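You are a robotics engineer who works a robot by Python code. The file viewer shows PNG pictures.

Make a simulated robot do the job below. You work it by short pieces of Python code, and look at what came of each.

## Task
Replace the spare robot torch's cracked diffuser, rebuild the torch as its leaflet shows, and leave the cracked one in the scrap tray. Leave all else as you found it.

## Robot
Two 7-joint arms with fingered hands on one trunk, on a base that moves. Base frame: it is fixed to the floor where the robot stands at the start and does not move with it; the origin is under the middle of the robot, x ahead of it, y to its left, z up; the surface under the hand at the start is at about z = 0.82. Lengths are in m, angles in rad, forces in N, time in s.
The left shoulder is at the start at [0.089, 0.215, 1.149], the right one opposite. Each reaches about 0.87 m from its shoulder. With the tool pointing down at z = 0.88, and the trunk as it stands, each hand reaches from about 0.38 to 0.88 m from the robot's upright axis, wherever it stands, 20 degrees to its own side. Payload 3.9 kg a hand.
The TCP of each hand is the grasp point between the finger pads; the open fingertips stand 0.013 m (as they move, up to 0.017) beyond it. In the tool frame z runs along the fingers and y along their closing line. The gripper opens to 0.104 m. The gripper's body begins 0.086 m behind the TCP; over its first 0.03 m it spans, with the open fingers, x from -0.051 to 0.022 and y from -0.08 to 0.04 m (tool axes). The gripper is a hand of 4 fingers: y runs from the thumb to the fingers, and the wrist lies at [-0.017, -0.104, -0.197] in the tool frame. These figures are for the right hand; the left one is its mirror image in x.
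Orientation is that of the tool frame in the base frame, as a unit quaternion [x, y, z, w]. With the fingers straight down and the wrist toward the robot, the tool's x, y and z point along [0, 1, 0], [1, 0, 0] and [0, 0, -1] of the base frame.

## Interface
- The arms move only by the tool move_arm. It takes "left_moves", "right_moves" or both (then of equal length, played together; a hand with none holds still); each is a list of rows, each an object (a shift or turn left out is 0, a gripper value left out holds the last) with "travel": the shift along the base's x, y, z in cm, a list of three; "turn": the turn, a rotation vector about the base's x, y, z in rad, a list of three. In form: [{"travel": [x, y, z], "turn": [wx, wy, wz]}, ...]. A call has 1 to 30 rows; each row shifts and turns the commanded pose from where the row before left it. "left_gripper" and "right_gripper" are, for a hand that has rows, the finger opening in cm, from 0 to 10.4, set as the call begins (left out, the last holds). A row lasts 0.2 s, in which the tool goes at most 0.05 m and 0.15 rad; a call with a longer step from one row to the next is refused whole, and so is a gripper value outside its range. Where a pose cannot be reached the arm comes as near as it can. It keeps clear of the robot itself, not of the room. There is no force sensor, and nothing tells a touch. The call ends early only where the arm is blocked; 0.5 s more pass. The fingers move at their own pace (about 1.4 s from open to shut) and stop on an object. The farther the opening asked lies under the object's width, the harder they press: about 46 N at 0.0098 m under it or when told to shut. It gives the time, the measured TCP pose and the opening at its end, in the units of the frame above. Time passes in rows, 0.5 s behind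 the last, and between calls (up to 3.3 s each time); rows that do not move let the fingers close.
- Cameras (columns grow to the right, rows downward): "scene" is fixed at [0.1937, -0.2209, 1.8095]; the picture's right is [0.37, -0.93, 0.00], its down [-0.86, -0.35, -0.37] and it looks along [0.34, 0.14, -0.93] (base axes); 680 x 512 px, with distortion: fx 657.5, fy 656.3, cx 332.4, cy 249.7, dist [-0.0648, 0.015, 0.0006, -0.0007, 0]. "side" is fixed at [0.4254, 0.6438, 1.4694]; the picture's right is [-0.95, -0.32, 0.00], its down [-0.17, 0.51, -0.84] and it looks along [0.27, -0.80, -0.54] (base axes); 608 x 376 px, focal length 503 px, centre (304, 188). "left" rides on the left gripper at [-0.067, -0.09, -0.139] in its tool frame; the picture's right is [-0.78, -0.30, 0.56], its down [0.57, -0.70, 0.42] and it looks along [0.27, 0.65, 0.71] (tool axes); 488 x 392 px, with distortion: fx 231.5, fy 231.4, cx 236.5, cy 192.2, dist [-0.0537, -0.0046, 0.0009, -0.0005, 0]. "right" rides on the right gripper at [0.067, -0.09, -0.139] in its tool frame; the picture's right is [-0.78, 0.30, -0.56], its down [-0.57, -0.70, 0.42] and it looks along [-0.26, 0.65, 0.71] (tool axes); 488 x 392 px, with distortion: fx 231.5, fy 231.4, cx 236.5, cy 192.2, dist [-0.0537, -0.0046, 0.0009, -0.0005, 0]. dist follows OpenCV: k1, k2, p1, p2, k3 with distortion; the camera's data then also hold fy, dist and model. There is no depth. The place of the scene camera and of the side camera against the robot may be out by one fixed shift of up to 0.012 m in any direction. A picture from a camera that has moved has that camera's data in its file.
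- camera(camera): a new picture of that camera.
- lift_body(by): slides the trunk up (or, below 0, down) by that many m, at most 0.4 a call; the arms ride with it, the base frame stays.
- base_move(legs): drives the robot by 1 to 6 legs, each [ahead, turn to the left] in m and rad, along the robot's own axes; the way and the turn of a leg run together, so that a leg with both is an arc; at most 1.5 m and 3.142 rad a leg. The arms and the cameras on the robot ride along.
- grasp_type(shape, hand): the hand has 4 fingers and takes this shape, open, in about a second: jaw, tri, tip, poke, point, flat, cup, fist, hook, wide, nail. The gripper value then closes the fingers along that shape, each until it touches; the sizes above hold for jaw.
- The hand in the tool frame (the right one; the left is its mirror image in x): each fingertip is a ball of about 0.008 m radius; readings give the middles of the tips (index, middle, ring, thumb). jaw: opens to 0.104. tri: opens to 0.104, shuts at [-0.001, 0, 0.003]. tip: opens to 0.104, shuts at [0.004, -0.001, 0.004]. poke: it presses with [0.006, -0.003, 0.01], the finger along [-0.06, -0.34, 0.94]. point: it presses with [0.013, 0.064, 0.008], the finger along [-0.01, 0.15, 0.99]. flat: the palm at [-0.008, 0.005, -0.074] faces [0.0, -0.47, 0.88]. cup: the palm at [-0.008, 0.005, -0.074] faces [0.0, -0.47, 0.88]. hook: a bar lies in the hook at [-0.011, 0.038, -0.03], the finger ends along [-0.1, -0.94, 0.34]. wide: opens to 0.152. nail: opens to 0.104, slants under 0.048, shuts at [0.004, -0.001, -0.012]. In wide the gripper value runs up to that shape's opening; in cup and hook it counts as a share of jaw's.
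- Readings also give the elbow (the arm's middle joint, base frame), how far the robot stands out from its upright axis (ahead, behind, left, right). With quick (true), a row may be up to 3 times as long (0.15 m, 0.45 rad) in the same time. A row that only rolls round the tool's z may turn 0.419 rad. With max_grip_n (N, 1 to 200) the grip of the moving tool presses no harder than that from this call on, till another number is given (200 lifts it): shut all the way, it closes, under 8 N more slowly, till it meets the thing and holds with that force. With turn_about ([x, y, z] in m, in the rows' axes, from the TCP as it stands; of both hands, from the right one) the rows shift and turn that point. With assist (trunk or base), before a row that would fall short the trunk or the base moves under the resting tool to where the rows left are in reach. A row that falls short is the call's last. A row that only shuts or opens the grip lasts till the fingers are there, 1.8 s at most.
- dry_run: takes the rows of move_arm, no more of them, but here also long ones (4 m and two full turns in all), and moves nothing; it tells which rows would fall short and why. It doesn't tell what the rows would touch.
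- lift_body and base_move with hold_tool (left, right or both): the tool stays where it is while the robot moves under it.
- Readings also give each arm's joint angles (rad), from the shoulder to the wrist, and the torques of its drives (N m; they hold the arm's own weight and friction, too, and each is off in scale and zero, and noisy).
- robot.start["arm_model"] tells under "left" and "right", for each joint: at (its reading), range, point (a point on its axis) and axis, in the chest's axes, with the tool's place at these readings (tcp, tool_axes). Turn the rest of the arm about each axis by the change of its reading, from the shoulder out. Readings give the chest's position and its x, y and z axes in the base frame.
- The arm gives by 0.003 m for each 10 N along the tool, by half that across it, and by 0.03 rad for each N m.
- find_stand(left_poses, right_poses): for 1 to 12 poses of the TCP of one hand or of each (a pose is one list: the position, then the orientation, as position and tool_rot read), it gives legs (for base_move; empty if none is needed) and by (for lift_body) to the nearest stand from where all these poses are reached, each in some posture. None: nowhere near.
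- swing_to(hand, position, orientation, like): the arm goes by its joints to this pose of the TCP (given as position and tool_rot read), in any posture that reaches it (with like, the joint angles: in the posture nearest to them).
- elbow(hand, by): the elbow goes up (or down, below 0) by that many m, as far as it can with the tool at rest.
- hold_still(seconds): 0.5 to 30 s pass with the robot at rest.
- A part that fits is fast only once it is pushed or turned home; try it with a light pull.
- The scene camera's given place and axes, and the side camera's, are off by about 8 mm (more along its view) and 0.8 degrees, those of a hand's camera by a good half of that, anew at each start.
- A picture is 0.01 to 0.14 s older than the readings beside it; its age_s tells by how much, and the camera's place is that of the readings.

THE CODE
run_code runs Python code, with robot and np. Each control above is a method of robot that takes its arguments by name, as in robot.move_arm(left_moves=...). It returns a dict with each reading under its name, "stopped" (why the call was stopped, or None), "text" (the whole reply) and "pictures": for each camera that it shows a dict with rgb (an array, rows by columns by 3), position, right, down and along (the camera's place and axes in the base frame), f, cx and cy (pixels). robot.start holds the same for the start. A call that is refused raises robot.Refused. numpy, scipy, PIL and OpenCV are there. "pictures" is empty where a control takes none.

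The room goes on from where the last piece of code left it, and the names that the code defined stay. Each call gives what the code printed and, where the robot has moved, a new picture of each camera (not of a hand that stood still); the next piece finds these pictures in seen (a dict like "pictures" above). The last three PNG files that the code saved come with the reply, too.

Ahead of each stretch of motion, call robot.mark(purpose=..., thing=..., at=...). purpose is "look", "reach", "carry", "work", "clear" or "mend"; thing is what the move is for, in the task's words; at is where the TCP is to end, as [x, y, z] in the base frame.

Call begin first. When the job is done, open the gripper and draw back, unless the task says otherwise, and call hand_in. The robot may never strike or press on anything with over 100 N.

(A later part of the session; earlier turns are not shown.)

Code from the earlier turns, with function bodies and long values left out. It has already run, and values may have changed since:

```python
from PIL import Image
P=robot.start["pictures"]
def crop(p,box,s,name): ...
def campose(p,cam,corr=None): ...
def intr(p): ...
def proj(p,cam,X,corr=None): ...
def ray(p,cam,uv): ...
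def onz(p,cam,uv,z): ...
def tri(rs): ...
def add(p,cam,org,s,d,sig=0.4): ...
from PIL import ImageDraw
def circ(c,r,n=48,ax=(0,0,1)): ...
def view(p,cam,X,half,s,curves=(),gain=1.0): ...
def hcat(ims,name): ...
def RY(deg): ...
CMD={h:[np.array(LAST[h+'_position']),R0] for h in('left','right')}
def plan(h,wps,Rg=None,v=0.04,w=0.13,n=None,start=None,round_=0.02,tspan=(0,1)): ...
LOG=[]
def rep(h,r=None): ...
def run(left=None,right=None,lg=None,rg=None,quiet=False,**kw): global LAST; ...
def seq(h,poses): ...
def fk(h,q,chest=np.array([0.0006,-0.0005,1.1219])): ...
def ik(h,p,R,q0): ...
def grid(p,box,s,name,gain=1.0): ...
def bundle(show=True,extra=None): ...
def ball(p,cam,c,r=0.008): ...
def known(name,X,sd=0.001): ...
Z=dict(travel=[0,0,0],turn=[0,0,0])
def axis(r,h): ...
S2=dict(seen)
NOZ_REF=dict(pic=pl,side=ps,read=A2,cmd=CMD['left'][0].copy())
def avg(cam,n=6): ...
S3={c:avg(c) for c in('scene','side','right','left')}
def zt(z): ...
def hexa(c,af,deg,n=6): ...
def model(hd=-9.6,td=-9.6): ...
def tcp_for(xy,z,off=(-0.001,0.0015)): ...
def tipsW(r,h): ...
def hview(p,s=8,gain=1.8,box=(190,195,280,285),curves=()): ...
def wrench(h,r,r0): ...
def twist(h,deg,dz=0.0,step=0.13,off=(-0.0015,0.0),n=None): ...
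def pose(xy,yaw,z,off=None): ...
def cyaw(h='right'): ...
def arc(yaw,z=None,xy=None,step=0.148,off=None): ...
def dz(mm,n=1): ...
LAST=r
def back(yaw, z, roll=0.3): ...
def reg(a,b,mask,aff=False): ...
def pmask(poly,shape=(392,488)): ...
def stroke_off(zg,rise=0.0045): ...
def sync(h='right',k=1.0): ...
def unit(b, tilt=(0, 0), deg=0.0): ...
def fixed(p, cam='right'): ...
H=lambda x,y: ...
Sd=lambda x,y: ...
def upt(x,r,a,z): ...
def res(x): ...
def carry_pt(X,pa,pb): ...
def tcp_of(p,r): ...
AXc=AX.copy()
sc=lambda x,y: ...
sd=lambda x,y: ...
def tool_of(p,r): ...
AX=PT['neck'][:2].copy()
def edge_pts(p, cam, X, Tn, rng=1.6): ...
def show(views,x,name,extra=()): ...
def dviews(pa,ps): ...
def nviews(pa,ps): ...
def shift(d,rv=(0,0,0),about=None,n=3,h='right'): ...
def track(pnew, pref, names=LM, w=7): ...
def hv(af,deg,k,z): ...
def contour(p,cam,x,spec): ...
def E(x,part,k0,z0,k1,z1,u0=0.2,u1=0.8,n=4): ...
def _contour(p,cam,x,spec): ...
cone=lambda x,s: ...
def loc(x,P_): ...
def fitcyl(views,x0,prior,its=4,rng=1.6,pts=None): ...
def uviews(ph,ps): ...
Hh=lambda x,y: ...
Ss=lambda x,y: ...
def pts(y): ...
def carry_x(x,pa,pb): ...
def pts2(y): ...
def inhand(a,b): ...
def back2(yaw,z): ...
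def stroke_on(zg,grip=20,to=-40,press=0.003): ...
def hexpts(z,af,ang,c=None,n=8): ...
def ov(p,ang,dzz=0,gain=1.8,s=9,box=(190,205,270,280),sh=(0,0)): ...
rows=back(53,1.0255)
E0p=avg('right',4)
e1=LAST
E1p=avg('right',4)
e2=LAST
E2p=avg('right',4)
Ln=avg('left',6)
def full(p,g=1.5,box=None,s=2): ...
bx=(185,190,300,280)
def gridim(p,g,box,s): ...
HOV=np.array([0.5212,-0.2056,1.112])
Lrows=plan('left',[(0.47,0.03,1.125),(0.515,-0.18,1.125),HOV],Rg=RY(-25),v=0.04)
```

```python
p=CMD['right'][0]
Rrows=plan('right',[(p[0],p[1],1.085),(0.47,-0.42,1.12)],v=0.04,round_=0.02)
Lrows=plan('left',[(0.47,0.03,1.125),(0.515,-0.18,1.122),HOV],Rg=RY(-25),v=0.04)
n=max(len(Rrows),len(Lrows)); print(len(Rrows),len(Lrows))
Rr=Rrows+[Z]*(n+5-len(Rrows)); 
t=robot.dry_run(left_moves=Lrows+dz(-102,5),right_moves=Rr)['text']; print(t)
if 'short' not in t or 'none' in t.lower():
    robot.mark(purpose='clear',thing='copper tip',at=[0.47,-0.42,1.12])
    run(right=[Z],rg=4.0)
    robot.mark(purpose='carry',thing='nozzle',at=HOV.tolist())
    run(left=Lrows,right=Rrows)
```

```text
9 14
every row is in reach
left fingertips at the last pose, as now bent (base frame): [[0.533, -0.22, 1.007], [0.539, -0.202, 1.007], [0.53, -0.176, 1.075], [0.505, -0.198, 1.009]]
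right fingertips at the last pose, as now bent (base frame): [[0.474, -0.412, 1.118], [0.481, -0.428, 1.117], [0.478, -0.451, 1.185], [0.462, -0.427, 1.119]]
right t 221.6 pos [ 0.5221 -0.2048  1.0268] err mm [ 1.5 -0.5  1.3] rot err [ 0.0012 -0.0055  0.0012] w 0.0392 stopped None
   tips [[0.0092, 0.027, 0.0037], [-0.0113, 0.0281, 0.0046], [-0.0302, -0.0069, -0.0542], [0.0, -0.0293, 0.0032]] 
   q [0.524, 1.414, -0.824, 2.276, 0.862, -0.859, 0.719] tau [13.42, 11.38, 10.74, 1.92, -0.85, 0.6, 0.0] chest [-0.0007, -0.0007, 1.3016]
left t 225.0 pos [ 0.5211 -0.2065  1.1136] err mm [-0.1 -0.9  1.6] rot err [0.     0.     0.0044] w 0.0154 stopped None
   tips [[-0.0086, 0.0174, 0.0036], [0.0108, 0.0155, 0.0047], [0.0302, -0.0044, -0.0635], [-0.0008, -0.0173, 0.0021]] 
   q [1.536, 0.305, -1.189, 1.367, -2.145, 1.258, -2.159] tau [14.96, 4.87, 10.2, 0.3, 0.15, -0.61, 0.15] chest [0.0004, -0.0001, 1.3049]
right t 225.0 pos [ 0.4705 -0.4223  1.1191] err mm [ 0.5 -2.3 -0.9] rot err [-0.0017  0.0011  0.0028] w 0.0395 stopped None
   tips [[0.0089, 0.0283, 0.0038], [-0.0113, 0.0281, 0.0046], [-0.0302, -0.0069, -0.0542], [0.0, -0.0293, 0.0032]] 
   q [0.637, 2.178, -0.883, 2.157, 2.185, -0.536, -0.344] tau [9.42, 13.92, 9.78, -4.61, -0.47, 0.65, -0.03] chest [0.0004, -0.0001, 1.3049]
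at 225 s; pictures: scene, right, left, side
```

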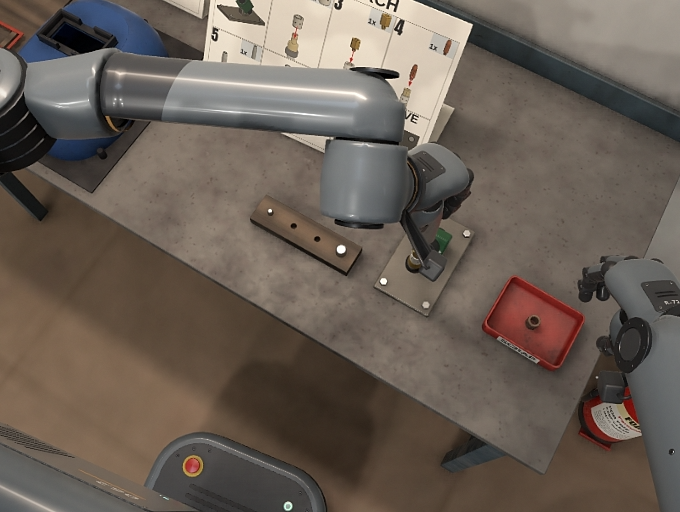

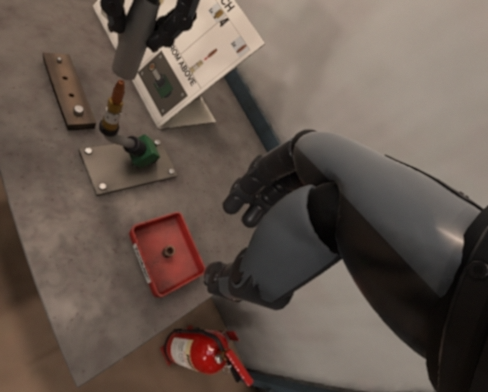

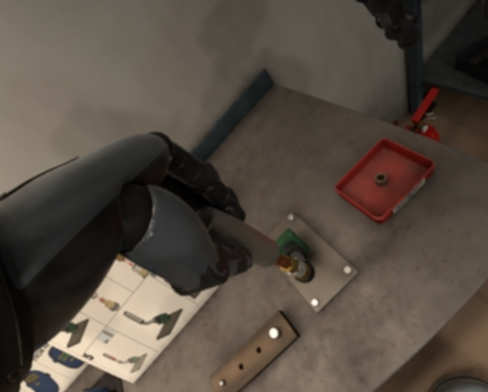

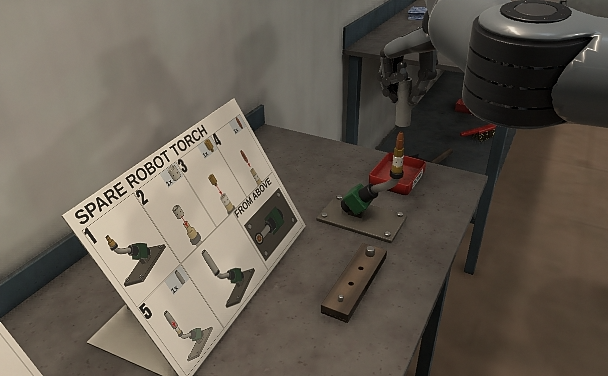

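```python
H={c:avg(c,8) for c in ['side','left','right']}; h0=LAST
axl=np.array([zt(z) for z in np.linspace(0.95,1.15,41)])
hcat([view(q,'side',zt(1.005),(16,32),14,gain=1.5) for q in [S3['side'],H['side']]],'a.png')
hcat([view(H['side'],'side',zt(1.05),(30,60),8,curves=[axl],gain=1.6),view(H['right'],'right',zt(1.05),(45,70),7,curves=[axl],gain=2.0),view(H['left'],'left',zt(1.05),(55,50),8,curves=[axl],gain=2.2)],'b.png')
# sub-pixel height of the copper tip against the home picture
def copper(p):
    a=p['rgb'].astype(float); uv=proj(p,'side',zt(1.0434)); x,y=int(uv[0]),int(uv[1])
    w=a[y-4:y+22,x-8:x+7]; c=(w[...,0]-w[...,1])/(w[...,0]+w[...,1]+20)
    return c.clip(0).sum(1).round(2)
print(copper(S3['side'])); print(copper(H['side']))
```

```text
side origin (382, 118) scale 14
side origin (382, 118) scale 14
side origin (371, 69) scale 8
right origin (77, 8) scale 7
left origin (215, 204) scale 8
[0.08 0.1  0.43 1.06 1.2  1.38 1.76 1.73 1.77 1.87 1.95 2.03 1.82 2.06 1.9  1.84 1.83 1.82 1.93 1.95 2.08 1.44 1.27 1.59 1.73 1.9 ]
[0.1  0.07 0.15 0.56 1.08 1.16 1.54 1.6  1.67 1.77 1.71 1.95 1.7  2.03 1.91 1.86 1.86 1.84 1.87 1.99 1.88 1.67 1.21 1.58 1.74 1.93]
at 225 s; pictures: a.png, b.png
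```

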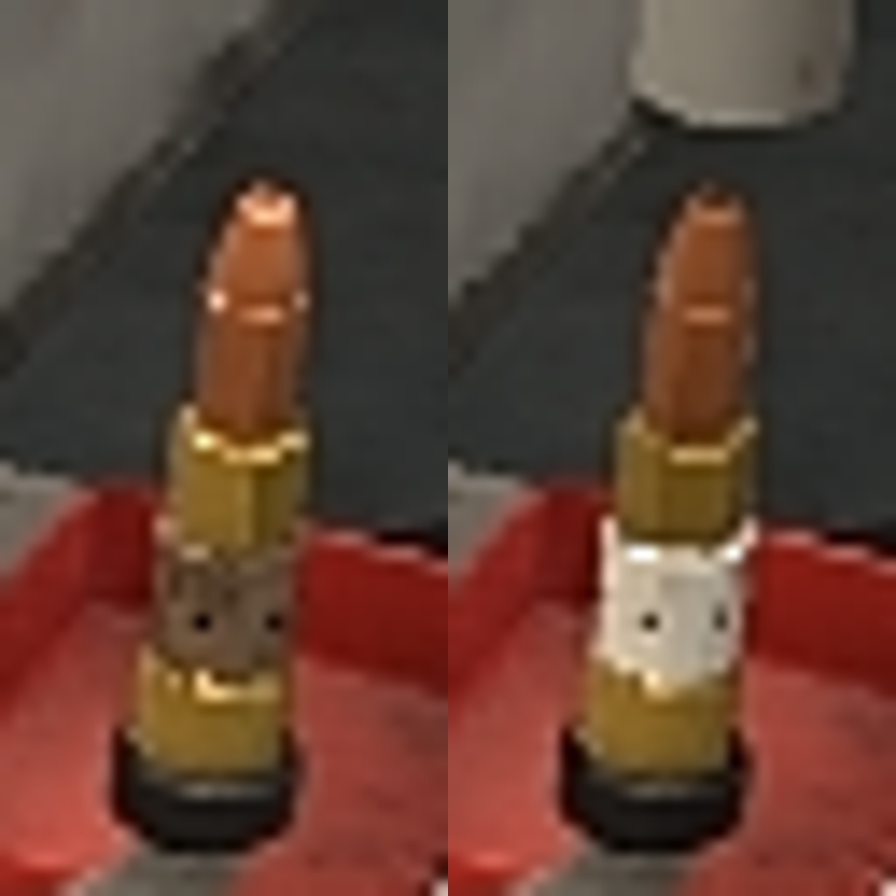

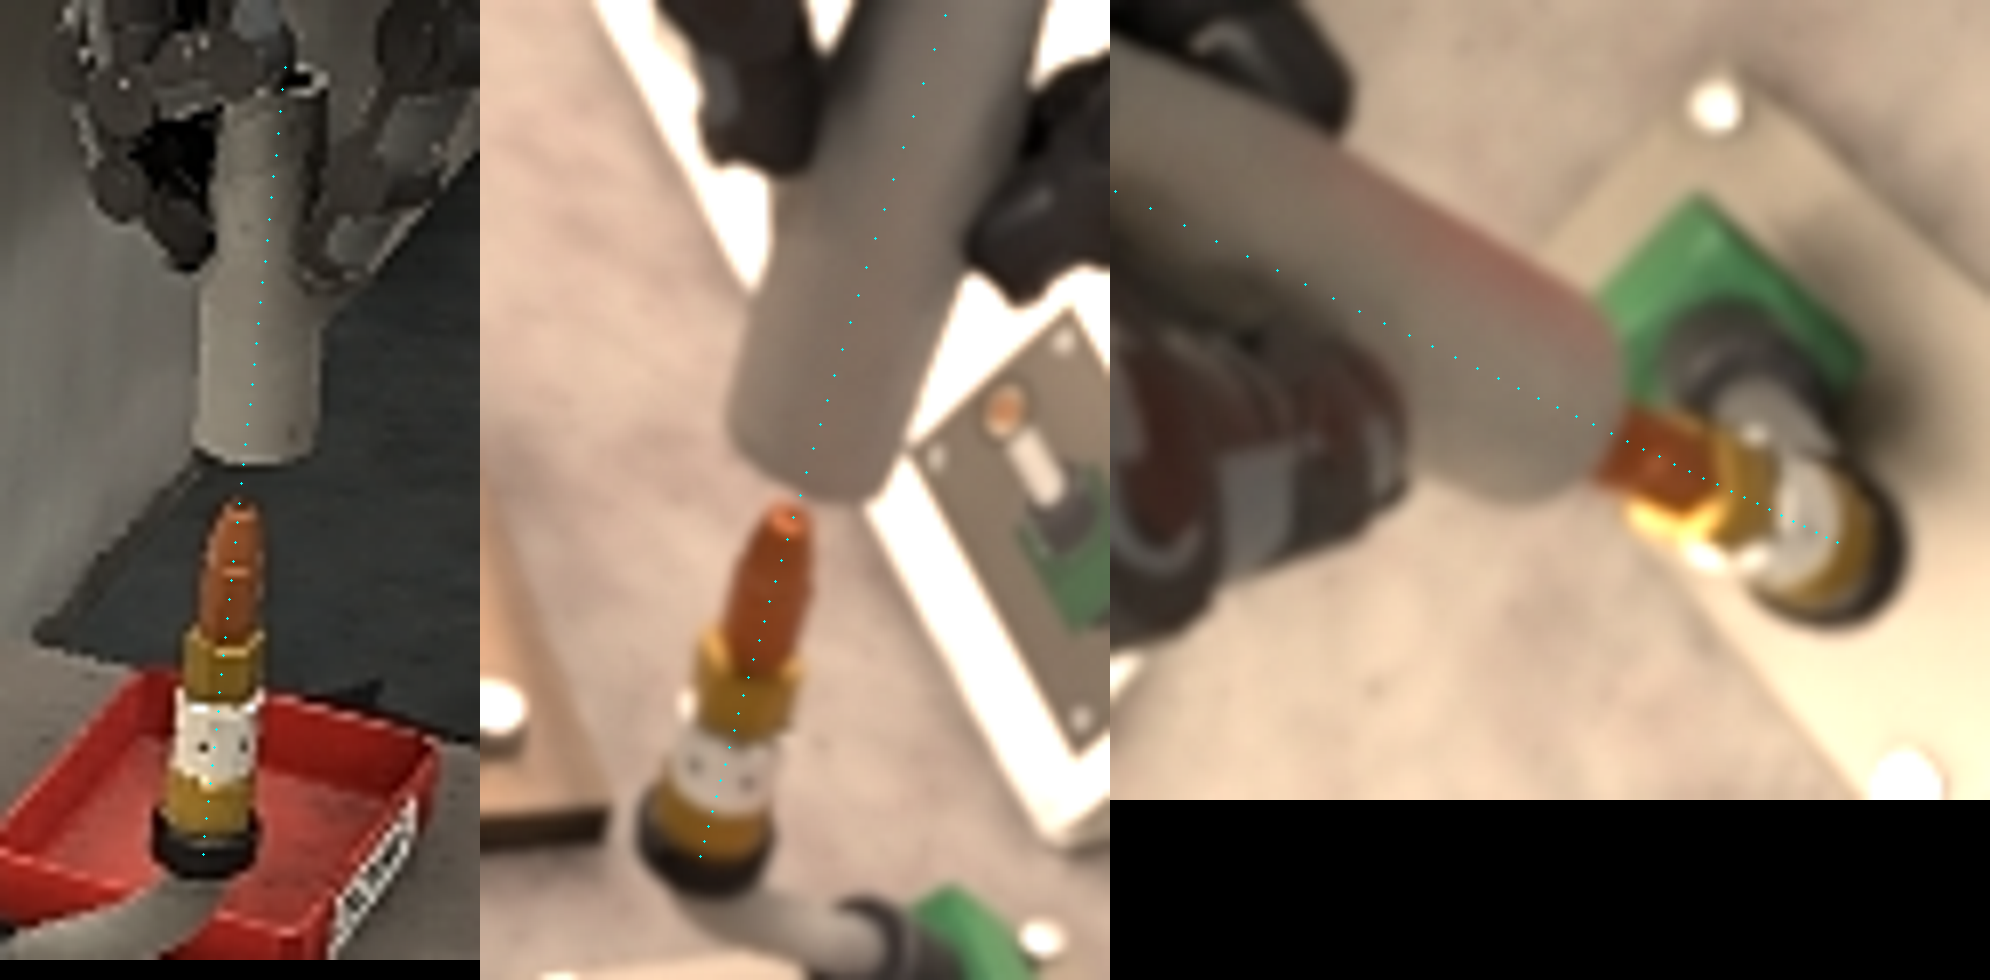

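```python
from scipy.ndimage import map_coordinates, gaussian_filter1d
def mids(p,cam,zs,r,win=0.0035,c=None):
    t,_=campose(p,cam); d=np.r_[AX-t[:2],0]; u=np.cross(d,[0,0,1]); u/=np.linalg.norm(u); out=[]
    s=np.linspace(-r-0.007,r+0.007,281)
    for z in zs:
        pr=0
        for dzz in (-0.001,0,0.001):
            uv=proj(p,cam,zt(z+dzz)+s[:,None]*u)
            pr=pr+np.stack([map_coordinates(np.sqrt(p['rgb'][...,k].astype(float)),[uv[:,1],uv[:,0]],order=3)**2 for k in range(3)],1)
        g=np.linalg.norm(np.gradient(gaussian_filter1d(pr,5,axis=0),axis=0),axis=1); e=[]
        for sg in(-1,1):
            m=np.abs(s-sg*r)<win; e.append(s[m][np.argmax(g[m])])
        out.append((z,500*(e[0]+e[1]),1000*(e[1]-e[0])))
    print(cam,'u',u[:2].round(2),' '.join('%.3f:%.1f(%.1f)'%o for o in out)); return u,np.array(out)
for c in ['side','right','left']:
    mids(H[c],c,[0.955,0.957],0.015); mids(H[c],c,[0.968,0.972,0.978,0.982,0.986,0.99],0.0103,0.003); mids(H[c],c,[1.016,1.02,1.024,1.028,1.032,1.036],0.0057,0.003)
    mids(H[c],c,np.arange(1.065,1.105,0.004),0.0125)
for c,q in [('side',NOZ_REF['side']),('left',NOZ_REF['pic']),('side',P['side'])]:
    mids(q,c,np.arange(0.976,1.02,0.004),0.0125)
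```

```text
side u [-0.99 -0.12] 0.955:-0.0(26.1) 0.957:0.1(26.6)
side u [-0.99 -0.12] 0.968:0.2(21.5) 0.972:1.7(18.3) 0.978:0.2(18.8) 0.982:0.3(18.9) 0.986:0.1(19.0) 0.990:-0.6(18.2)
side u [-0.99 -0.12] 1.016:-0.7(11.2) 1.020:0.2(13.8) 1.024:0.3(14.6) 1.028:-1.2(9.3) 1.032:0.4(12.9) 1.036:-0.1(11.6)
side u [-0.99 -0.12] 1.065:1.5(27.0) 1.069:2.1(27.0) 1.073:1.7(26.9) 1.077:1.5(26.7) 1.081:1.1(26.7) 1.085:1.0(26.7) 1.089:0.6(26.7) 1.093:1.3(29.1) 1.097:-2.1(22.6) 1.101:0.3(30.1) 1.105:-0.8(22.6)
right u [ 0.78 -0.63] 0.955:-0.2(25.8) 0.957:-0.2(26.2)
right u [ 0.78 -0.63] 0.968:0.0(23.0) 0.972:-0.0(21.7) 0.978:1.2(17.3) 0.982:0.2(18.9) 0.986:1.2(17.2) 0.990:0.4(15.6)
right u [ 0.78 -0.63] 1.016:-0.2(12.7) 1.020:-0.2(12.8) 1.024:-0.3(12.7) 1.028:-0.3(12.9) 1.032:-0.2(12.2) 1.036:-0.4(10.5)
right u [ 0.78 -0.63] 1.065:-0.6(26.0) 1.069:-0.8(25.8) 1.073:-0.6(26.2) 1.077:-0.3(26.5) 1.081:-0.4(26.5) 1.085:-0.1(26.5) 1.089:-0.1(26.5) 1.093:-0.3(27.0) 1.097:-0.7(27.9) 1.101:-1.0(28.8) 1.105:0.1(22.3)
left u [ 0.21 -0.98] 0.955:-0.9(27.3) 0.957:-0.8(27.3)
left u [ 0.21 -0.98] 0.968:-2.1(22.2) 0.972:-2.2(22.1) 0.978:-0.4(17.8) 0.982:2.9(20.6) 0.986:-0.1(15.6) 0.990:-0.2(15.9)
left u [ 0.21 -0.98] 1.016:0.2(13.2) 1.020:0.3(13.1) 1.024:-0.8(10.6) 1.028:-0.8(10.9) 1.032:-1.0(11.3) 1.036:-0.7(12.4)
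left u [ 0.21 -0.98] 1.065:0.1(26.6) 1.069:0.1(26.5) 1.073:-1.3(29.2) 1.077:-1.3(29.2) 1.081:1.7(23.5) 1.085:0.8(25.2) 1.089:-0.7(28.1) 1.093:0.2(26.3) 1.097:-0.9(28.6) 1.101:-1.3(29.2) 1.105:2.2(22.6)
side u [-0.99 -0.12] 0.976:0.1(27.6) 0.980:0.3(26.5) 0.984:-0.3(26.7) 0.988:0.0(26.7) 0.992:-0.3(26.7) 0.996:-0.1(27.9) 1.000:-0.3(27.7) 1.004:-0.2(26.6) 1.008:0.1(26.7) 1.012:-2.6(23.4) 1.016:0.1(24.0) 1.020:0.6(25.2)
left u [ 0.2  -0.98] 0.976:-0.5(27.4) 0.980:-0.4(27.0) 0.984:-1.4(28.7) 0.988:1.8(21.7) 0.992:0.8(24.0) 0.996:-0.4(26.5) 1.000:-1.2(27.7) 1.004:-1.3(27.3) 1.008:-0.3(25.2) 1.012:-0.6(25.6) 1.016:0.7(22.8) 1.020:2.8(26.2)
side u [-0.99 -0.12] 0.976:0.0(27.9) 0.980:0.3(26.5) 0.984:0.0(26.5) 0.988:-0.1(26.6) 0.992:0.3(27.9) 0.996:-0.1(27.6) 1.000:0.3(26.5) 1.004:0.0(26.7) 1.008:0.0(26.5) 1.012:0.3(27.6) 1.016:-0.1(27.4) 1.020:0.3(26.2)
at 225 s; pictures: none, as the robot has not moved
```

```python
c=CMD['left'][0]
robot.mark(purpose='carry',thing='nozzle',at=[0.5226,-0.2044,1.052])
rows=[dict(travel=[0.1,0.08,-0.8],turn=[0,0,0]),dict(travel=[0.04,0.03,-1.4],turn=[0,0,0])]+dz(-16)+dz(-14)+dz(-9)
run(left=rows); h1=LAST; wrench('left',h1,h0)
H1={c:avg(c,8) for c in ['side','left','right']}
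hcat([view(H1['side'],'side',zt(1.02),(30,55),8,curves=[axl],gain=1.6),view(H1['right'],'right',zt(1.02),(45,60),7,curves=[axl],gain=2.0),view(H1['left'],'left',zt(1.02),(55,50),8,curves=[axl],gain=2.2)],'b.png')
for c in ['side','right','left']:
    mids(H1[c],c,[0.953,0.955,0.957],0.0132); mids(H1[c],c,np.arange(1.004,1.04,0.003),0.0132,0.002)
```

```text
left t 226.5 pos [ 0.5217 -0.2043  1.0547] err mm [-0.9  0.2  3.7] rot err [-0.0017 -0.0011  0.006 ] w 0.0154 stopped None
   tips [[-0.0086, 0.0174, 0.0036], [0.0108, 0.0155, 0.0047], [0.0302, -0.0044, -0.0635], [-0.0008, -0.0173, 0.0021]] 
   q [1.464, 0.278, -1.257, 1.349, -2.218, 1.182, -2.122] tau [15.49, 3.2, 9.57, 0.16, 0.15, -0.56, 0.07] chest [-0.0001, -0.0009, 1.3]
force by hand on thing [-0.  -0.3 -1.2] dtau [ 0.53 -1.67 -0.63 -0.14  0.    0.05 -0.08]
side origin (369, 88) scale 8
right origin (72, 36) scale 7
left origin (201, 197) scale 8
side u [-0.99 -0.12] 0.953:-0.1(25.8) 0.955:0.1(26.1) 0.957:0.1(26.7)
side u [-0.99 -0.12] 1.004:0.0(26.5) 1.007:-0.2(26.7) 1.010:-0.4(26.4) 1.013:-0.4(26.4) 1.016:-0.1(27.6) 1.019:-0.4(27.6) 1.022:-0.6(27.4) 1.025:-0.8(27.6) 1.028:-1.1(27.6) 1.031:-1.3(27.4) 1.034:-1.0(28.0) 1.037:-0.6(28.0) 1.040:0.0(30.0)
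right u [ 0.78 -0.63] 0.953:-0.4(25.2) 0.955:-0.4(25.5) 0.957:-0.4(25.8)
right u [ 0.78 -0.63] 1.004:0.1(26.1) 1.007:0.2(26.4) 1.010:0.2(26.4) 1.013:0.4(26.1) 1.016:0.4(26.3) 1.019:0.4(26.3) 1.022:0.5(26.1) 1.025:0.5(26.4) 1.028:0.7(26.3) 1.031:0.7(26.3) 1.034:0.7(26.3) 1.037:0.8(26.1) 1.040:-0.6(28.9)
left u [ 0.21 -0.98] 0.953:-2.1(23.8) 0.955:-2.1(23.8) 0.957:-2.0(24.0)
left u [ 0.21 -0.98] 1.004:0.1(27.1) 1.007:0.1(26.8) 1.010:0.1(26.8) 1.013:0.4(26.3) 1.016:-0.7(27.4) 1.019:-1.2(28.0) 1.022:-0.6(27.0) 1.025:0.4(25.2) 1.028:0.8(24.1) 1.031:-1.2(28.0) 1.034:-0.1(25.7) 1.037:-1.2(27.8) 1.040:-1.2(27.8)
at 226 s; pictures: scene, left, side, b.png
```

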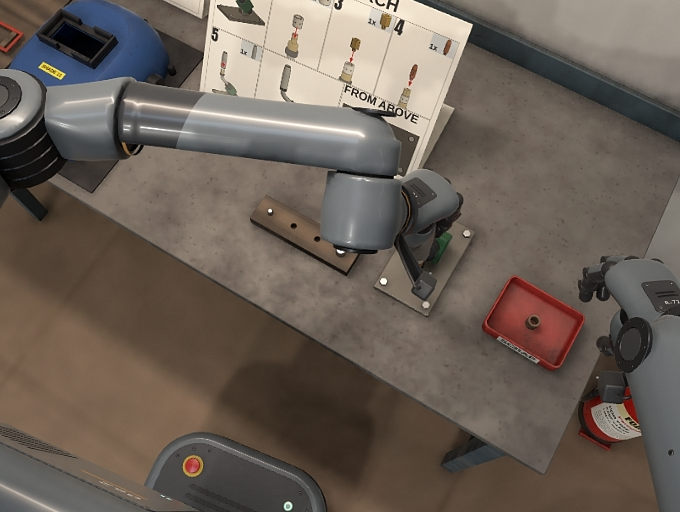

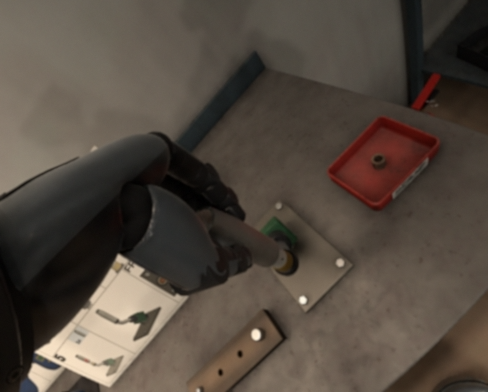

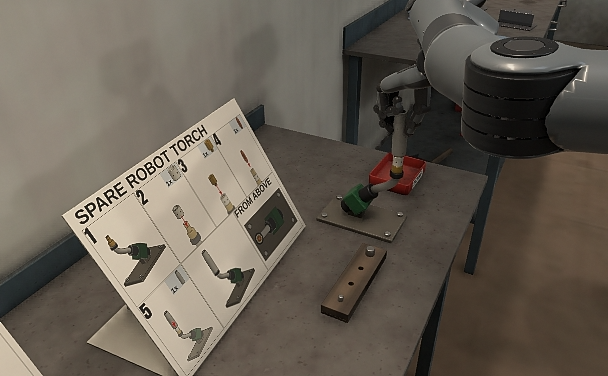

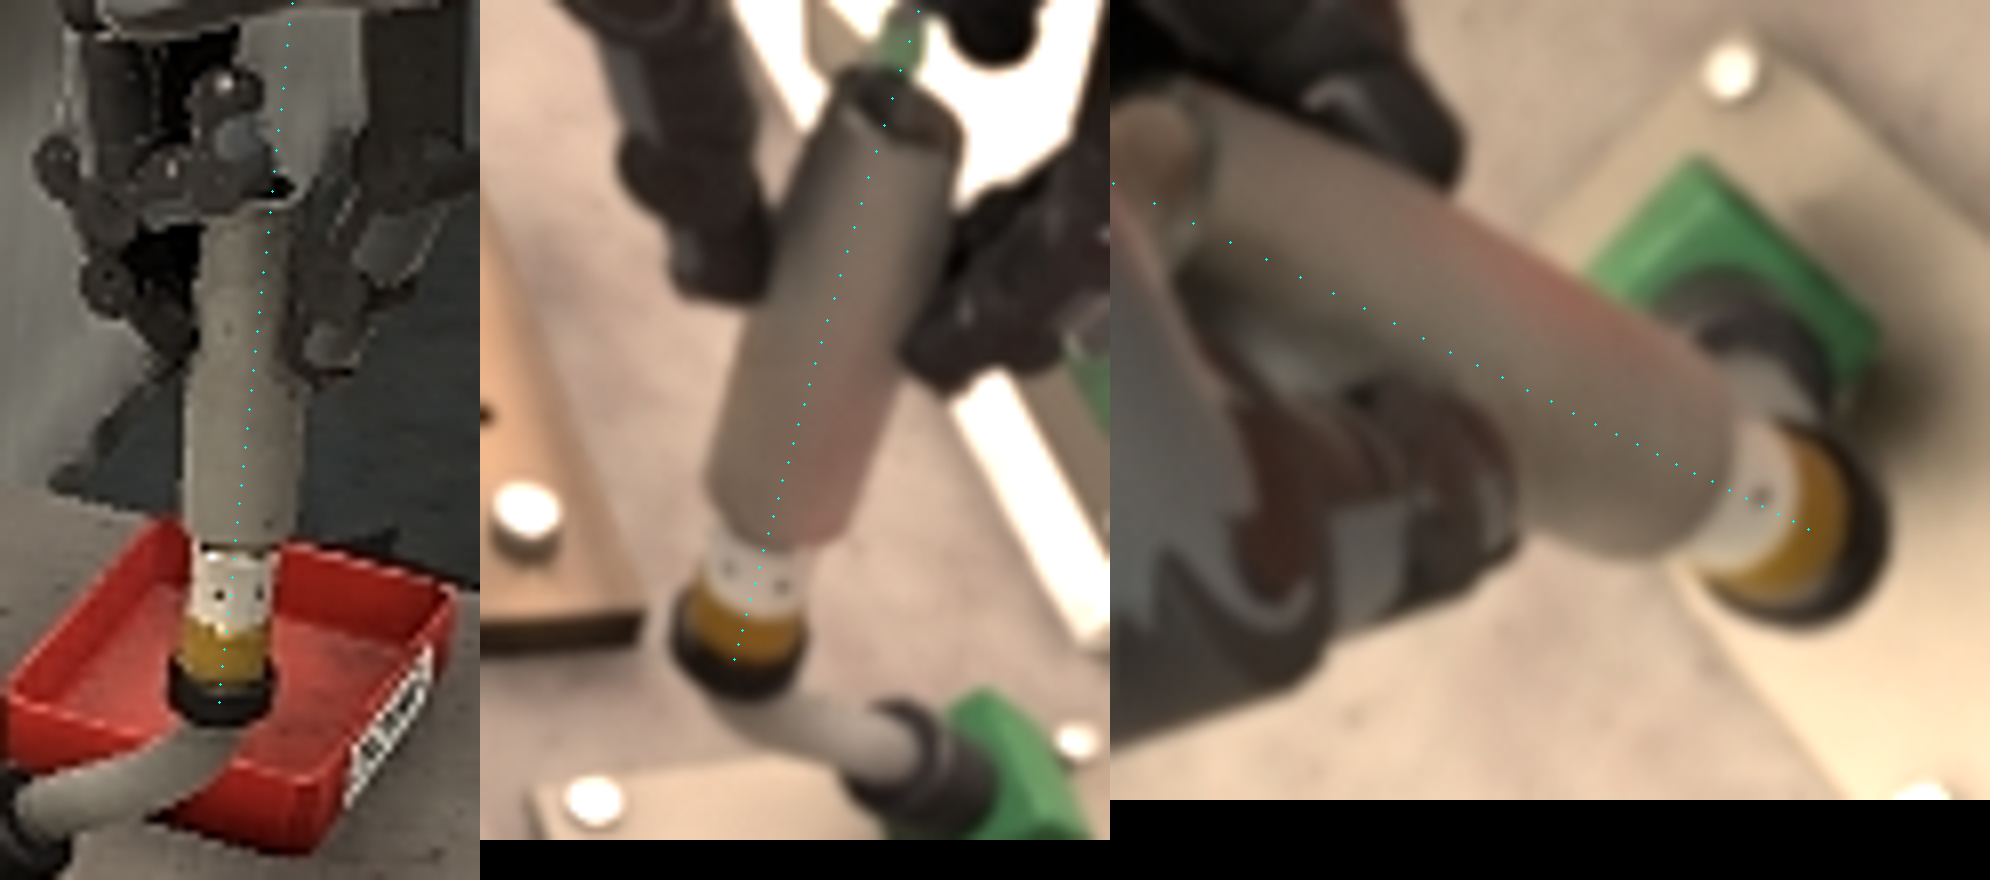

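```python
robot.mark(purpose='work',thing='nozzle',at=[0.5214,-0.2042,1.0135])
rows=[dict(travel=[-0.06,0.03,-0.3],turn=[0,-0.009,0]),dict(travel=[-0.05,0.02,-0.5],turn=[0,-0.009,0])]+dz(-18,3)+dz(-11,3)+[Z]
run(left=rows); h2=LAST; wrench('left',h2,h1)
H2={c:avg(c,8) for c in ['side','left','right']}
hcat([view(P['side'],'side',zt(1.0),(30,45),9,curves=[axl],gain=1.6),view(H2['side'],'side',zt(1.0),(30,45),9,curves=[axl],gain=1.6),view(H2['right'],'right',zt(1.0),(40,55),7,curves=[axl],gain=2.0)],'b.png')
```

```text
left t 228.5 pos [ 0.5206 -0.2045  1.019 ] err mm [-0.9 -0.5  5. ] rot err [-0.0066 -0.0052  0.0043] w 0.0152 stopped None
   tips [[-0.0086, 0.0174, 0.0036], [0.0108, 0.0155, 0.0047], [0.0302, -0.0044, -0.0635], [-0.0008, -0.0173, 0.0021]] 
   q [1.428, 0.264, -1.311, 1.349, -2.283, 1.129, -2.073] tau [12.52, 2.15, 6.21, 0.29, 0.51, 0.01, 0.09] chest [-0.0004, 0.0006, 1.3023]
force by hand on thing [-1.   0.3 -7.3] dtau [-2.97 -1.05 -3.36  0.13  0.36  0.57  0.02]
side origin (368, 108) scale 9
side origin (368, 108) scale 9
right origin (74, 51) scale 7
at 229 s; pictures: scene, left, side, b.png
```

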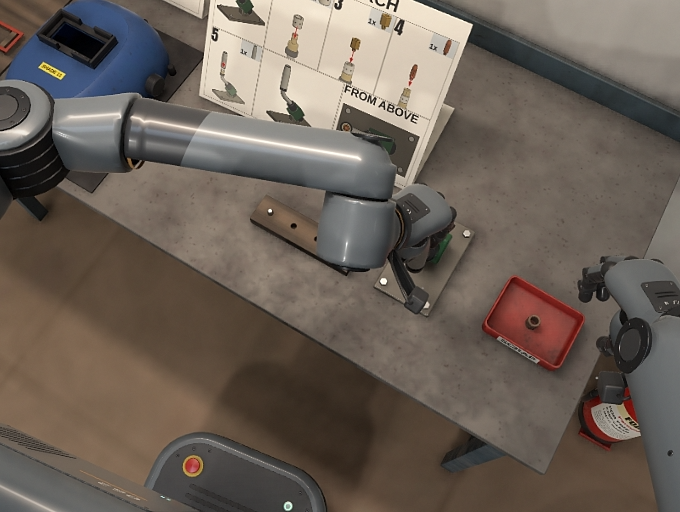

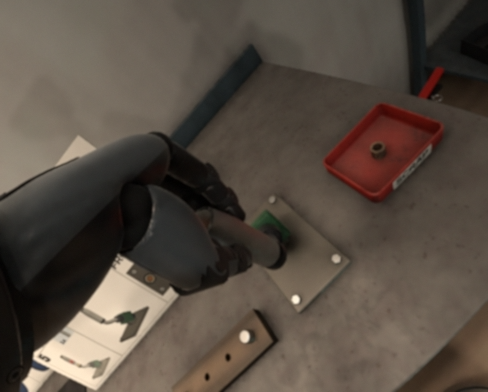

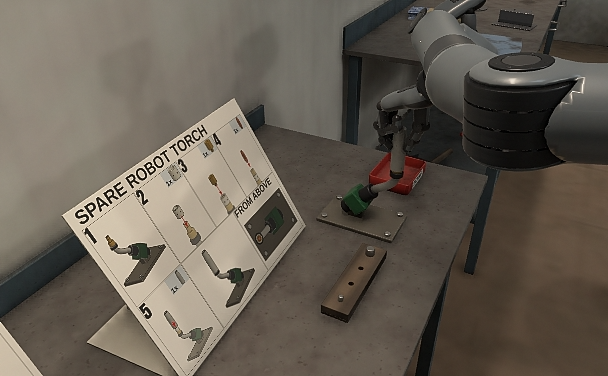

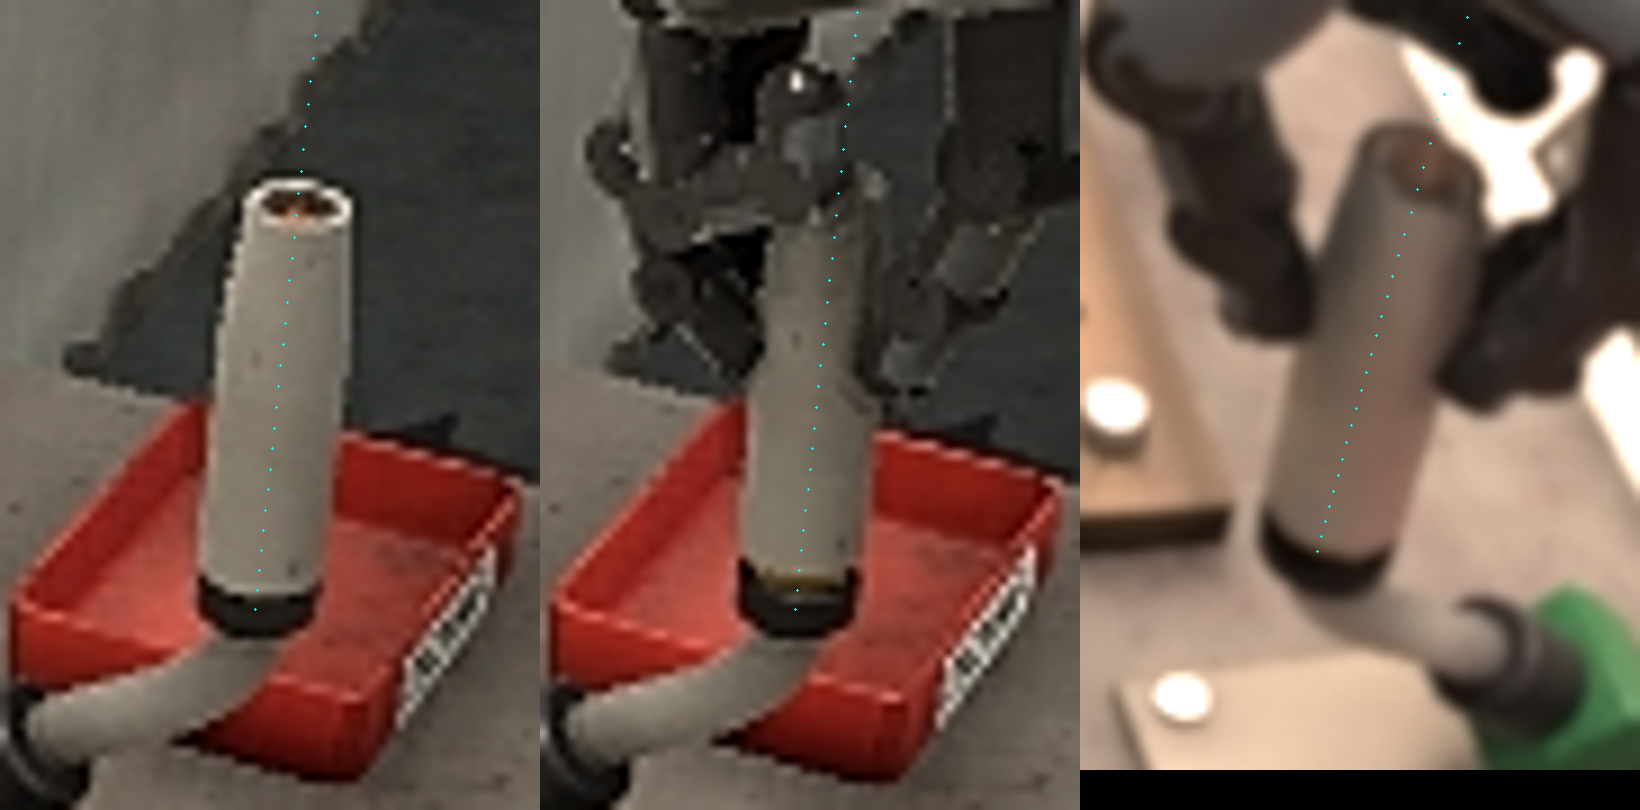

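```python
robot.mark(purpose='work',thing='nozzle',at=[0.5212,-0.2045,1.0135])
run(left=dz(-8,4)+[Z]); h3=LAST; wrench('left',h3,h1)
H3={c:avg(c,8) for c in ['side','left','right']}
hcat([view(P['side'],'side',zt(1.0),(30,45),9,gain=1.6),view(H3['side'],'side',zt(1.0),(30,45),9,gain=1.6),view(H3['right'],'right',zt(1.0),(40,55),7,gain=2.0)],'b.png')
```

```text
left t 229.8 pos [ 0.5211 -0.2045  1.0134] err mm [-0.4 -0.5  7.4] rot err [-0.0077 -0.0035  0.006 ] w 0.0157 stopped None
   tips [[-0.0086, 0.0174, 0.0036], [0.0108, 0.0155, 0.0047], [0.0302, -0.0044, -0.0635], [-0.0008, -0.0173, 0.0021]] 
   q [1.421, 0.257, -1.318, 1.339, -2.29, 1.119, -2.072] tau [11.06, 2.97, 5.08, 0.16, 0.26, 0.07, 0.02] chest [-0.0007, 0.0007, 1.3022]
force by hand on thing [  0.4  -0.2 -10.5] dtau [-4.43 -0.23 -4.49  0.    0.11  0.63 -0.05]
side origin (368, 108) scale 9
side origin (368, 108) scale 9
right origin (73, 52) scale 7
at 230 s; pictures: scene, left, side, b.png
```

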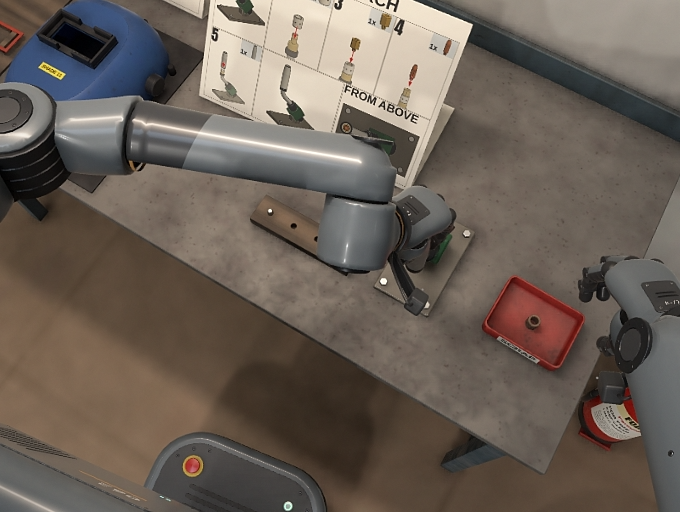

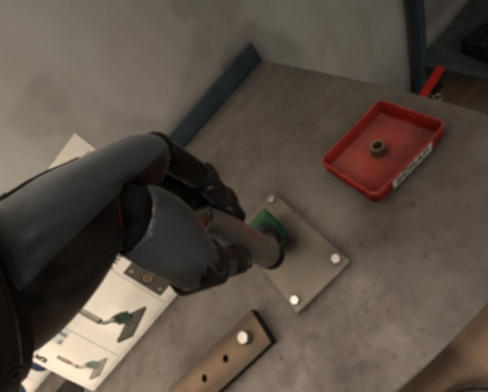

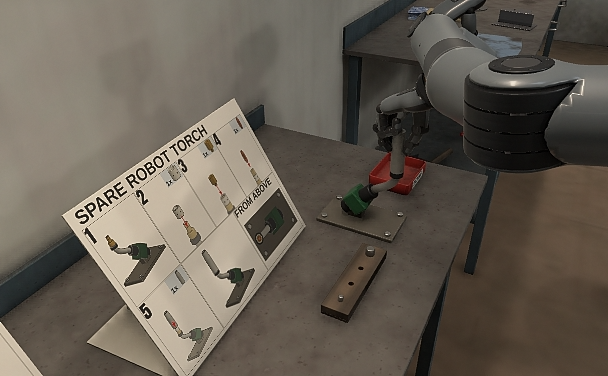

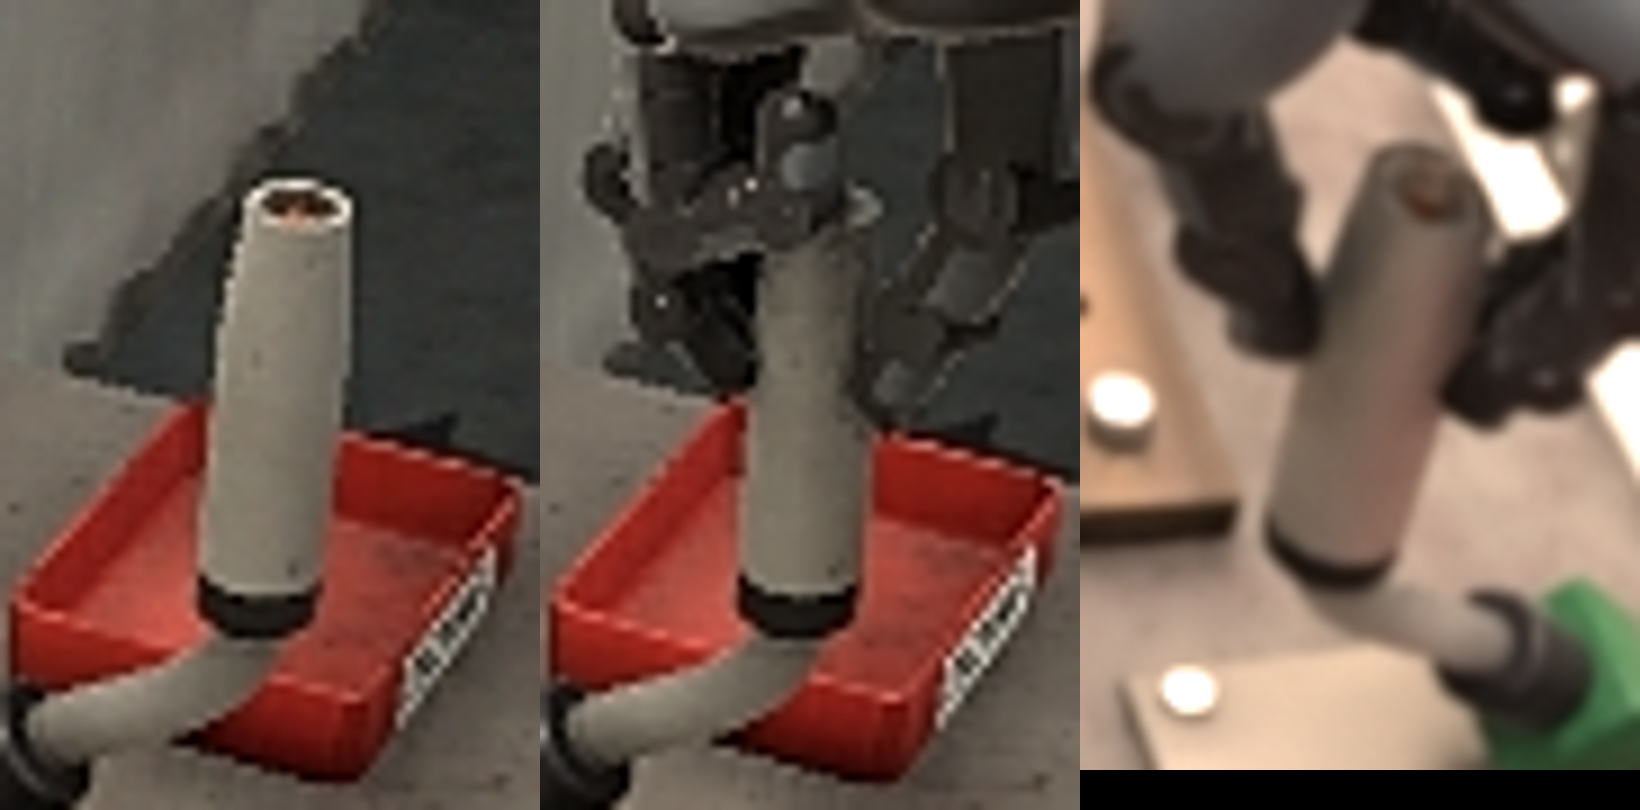

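```python
run(left=dz(-3.5,2)+[Z]); h4=LAST; wrench('left',h4,h1)
H4={c:avg(c,8) for c in ['side','right']}
hcat([view(q,'side',zt(0.968),(12,12),24,gain=1.6) for q in [P['side'],H3['side'],H4['side']]],'b.png')
uv=proj(P['side'],'side',zt(0.962)); x,y=int(round(uv[0])),int(round(uv[1]))
for q in [P['side'],H2['side'],H3['side'],H4['side']]:
    a=q['rgb'].astype(float).mean(2)[y-3:y+7,x-3:x+4].mean(1); print((a/a[0]).round(2))
```

```text
left t 230.4 pos [ 0.5204 -0.205   1.0137] err mm [-1.1 -1.  11.2] rot err [-0.01   -0.0073  0.0043] w 0.0159 stopped None
   tips [[-0.0086, 0.0174, 0.0036], [0.0108, 0.0155, 0.0047], [0.0302, -0.0044, -0.0635], [-0.0008, -0.0173, 0.0021]] 
   q [1.421, 0.255, -1.319, 1.339, -2.295, 1.115, -2.066] tau [8.64, 1.75, 2.52, 0.07, 0.65, 0.58, 0.06] chest [-0.0011, 0.0003, 1.302]
force by hand on thing [ -0.8   0.2 -16.1] dtau [-6.85 -1.45 -7.05 -0.09  0.5   1.14 -0.01]
side origin (385, 155) scale 24
side origin (385, 155) scale 24
side origin (385, 155) scale 24
[1.   0.99 1.   1.   1.   1.02 1.14 0.32 0.22 0.25]
[1.   1.   1.   1.01 0.99 0.52 0.34 0.47 0.17 0.21]
[1.   1.   1.   1.   0.99 1.01 1.11 0.27 0.21 0.24]
[1.   1.   1.01 1.01 1.   1.02 1.13 0.35 0.21 0.25]
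at 230 s; pictures: scene, side, b.png
```

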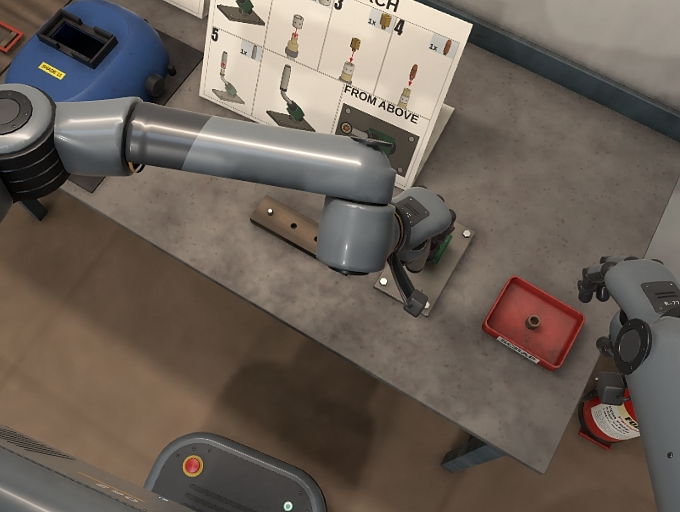

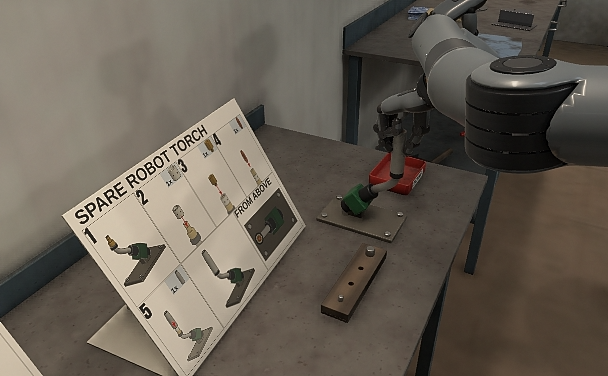

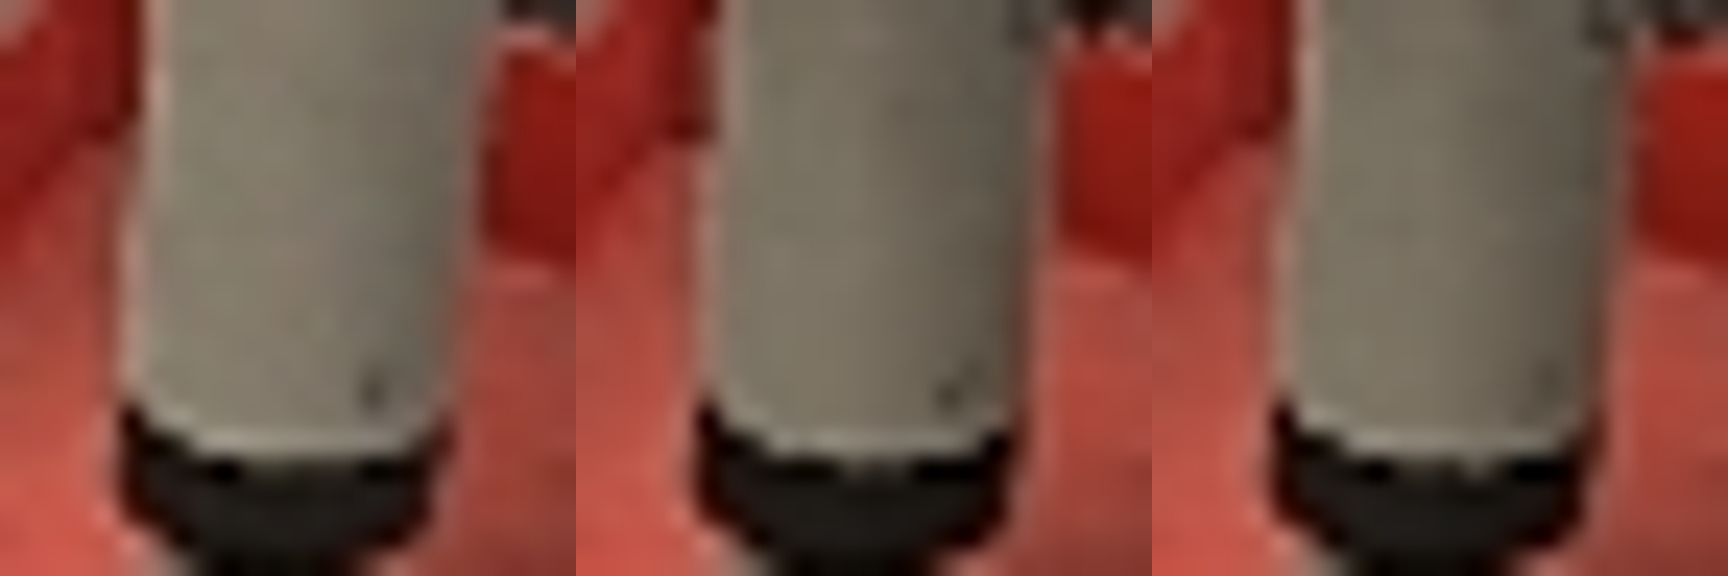

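```python
robot.mark(purpose='clear',thing='nozzle',at=[0.43,0.2,1.15])
run(left=dz(7,2))
run(left=[Z],lg=6.0)
print(LAST['left_grip_width'])
if LAST['left_grip_width']>0.04:
    p=CMD['left'][0]
    rows=plan('left',[(p[0],p[1],1.11),(0.47,0.0,1.15),(0.43,0.2,1.15)],Rg=RY(0),v=0.04,round_=0.025,tspan=(0.2,1))
    t=robot.dry_run(left_moves=rows)['text']; print(t)
    if 'every row' in t: run(left=rows)
```

```text
left t 231.0 pos [ 0.5203 -0.2051  1.0142] err mm [-1.2 -1.1  4.7] rot err [-0.006  -0.0024  0.0043] w 0.0158 stopped None
   tips [[-0.0086, 0.0174, 0.0036], [0.0108, 0.0155, 0.0047], [0.0302, -0.0044, -0.0635], [-0.0008, -0.0173, 0.0021]] 
   q [1.424, 0.257, -1.319, 1.34, -2.288, 1.121, -2.07] tau [13.94, 4.18, 7.34, 0.19, 0.23, 0.29, 0.06] chest [-0.0013, -0.0007, 1.3011]
left t 232.6 pos [ 0.5209 -0.2033  1.0109] err mm [-0.6  0.7  1.4] rot err [-0.0027 -0.0002  0.006 ] w 0.06 stopped None
   tips [[-0.0098, 0.0371, 0.004], [0.0102, 0.0375, 0.004], [0.0293, -0.0068, -0.0535], [-0.0006, -0.0389, 0.0034]] 
   q [1.419, 0.257, -1.323, 1.34, -2.288, 1.119, -2.07] tau [15.83, 3.55, 9.22, 0.99, 0.19, -0.37, 0.18] chest [0.0009, -0.0011, 1.3003]
0.06
every row is in reach
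left fingertips at the last pose, as now bent (base frame): [[0.466, 0.191, 1.147], [0.467, 0.212, 1.147], [0.422, 0.231, 1.205], [0.39, 0.2, 1.148]]
left t 236.3 pos [0.4289 0.2007 1.1513] err mm [-1.1  0.7  1.3] rot err [-0.     -0.0028  0.0057] w 0.0603 stopped None
   tips [[-0.0098, 0.0371, 0.004], [0.0102, 0.0375, 0.004], [0.0293, -0.0068, -0.0535], [-0.0006, -0.0389, 0.0034]] 
   q [1.133, 1.833, -0.935, 2.407, -1.796, 1.103, -2.096] tau [7.34, 5.41, 6.91, -2.87, 0.21, -0.34, 0.24] chest [0.0016, -0.0007, 1.3025]
at 236 s; pictures: scene, left, side
```

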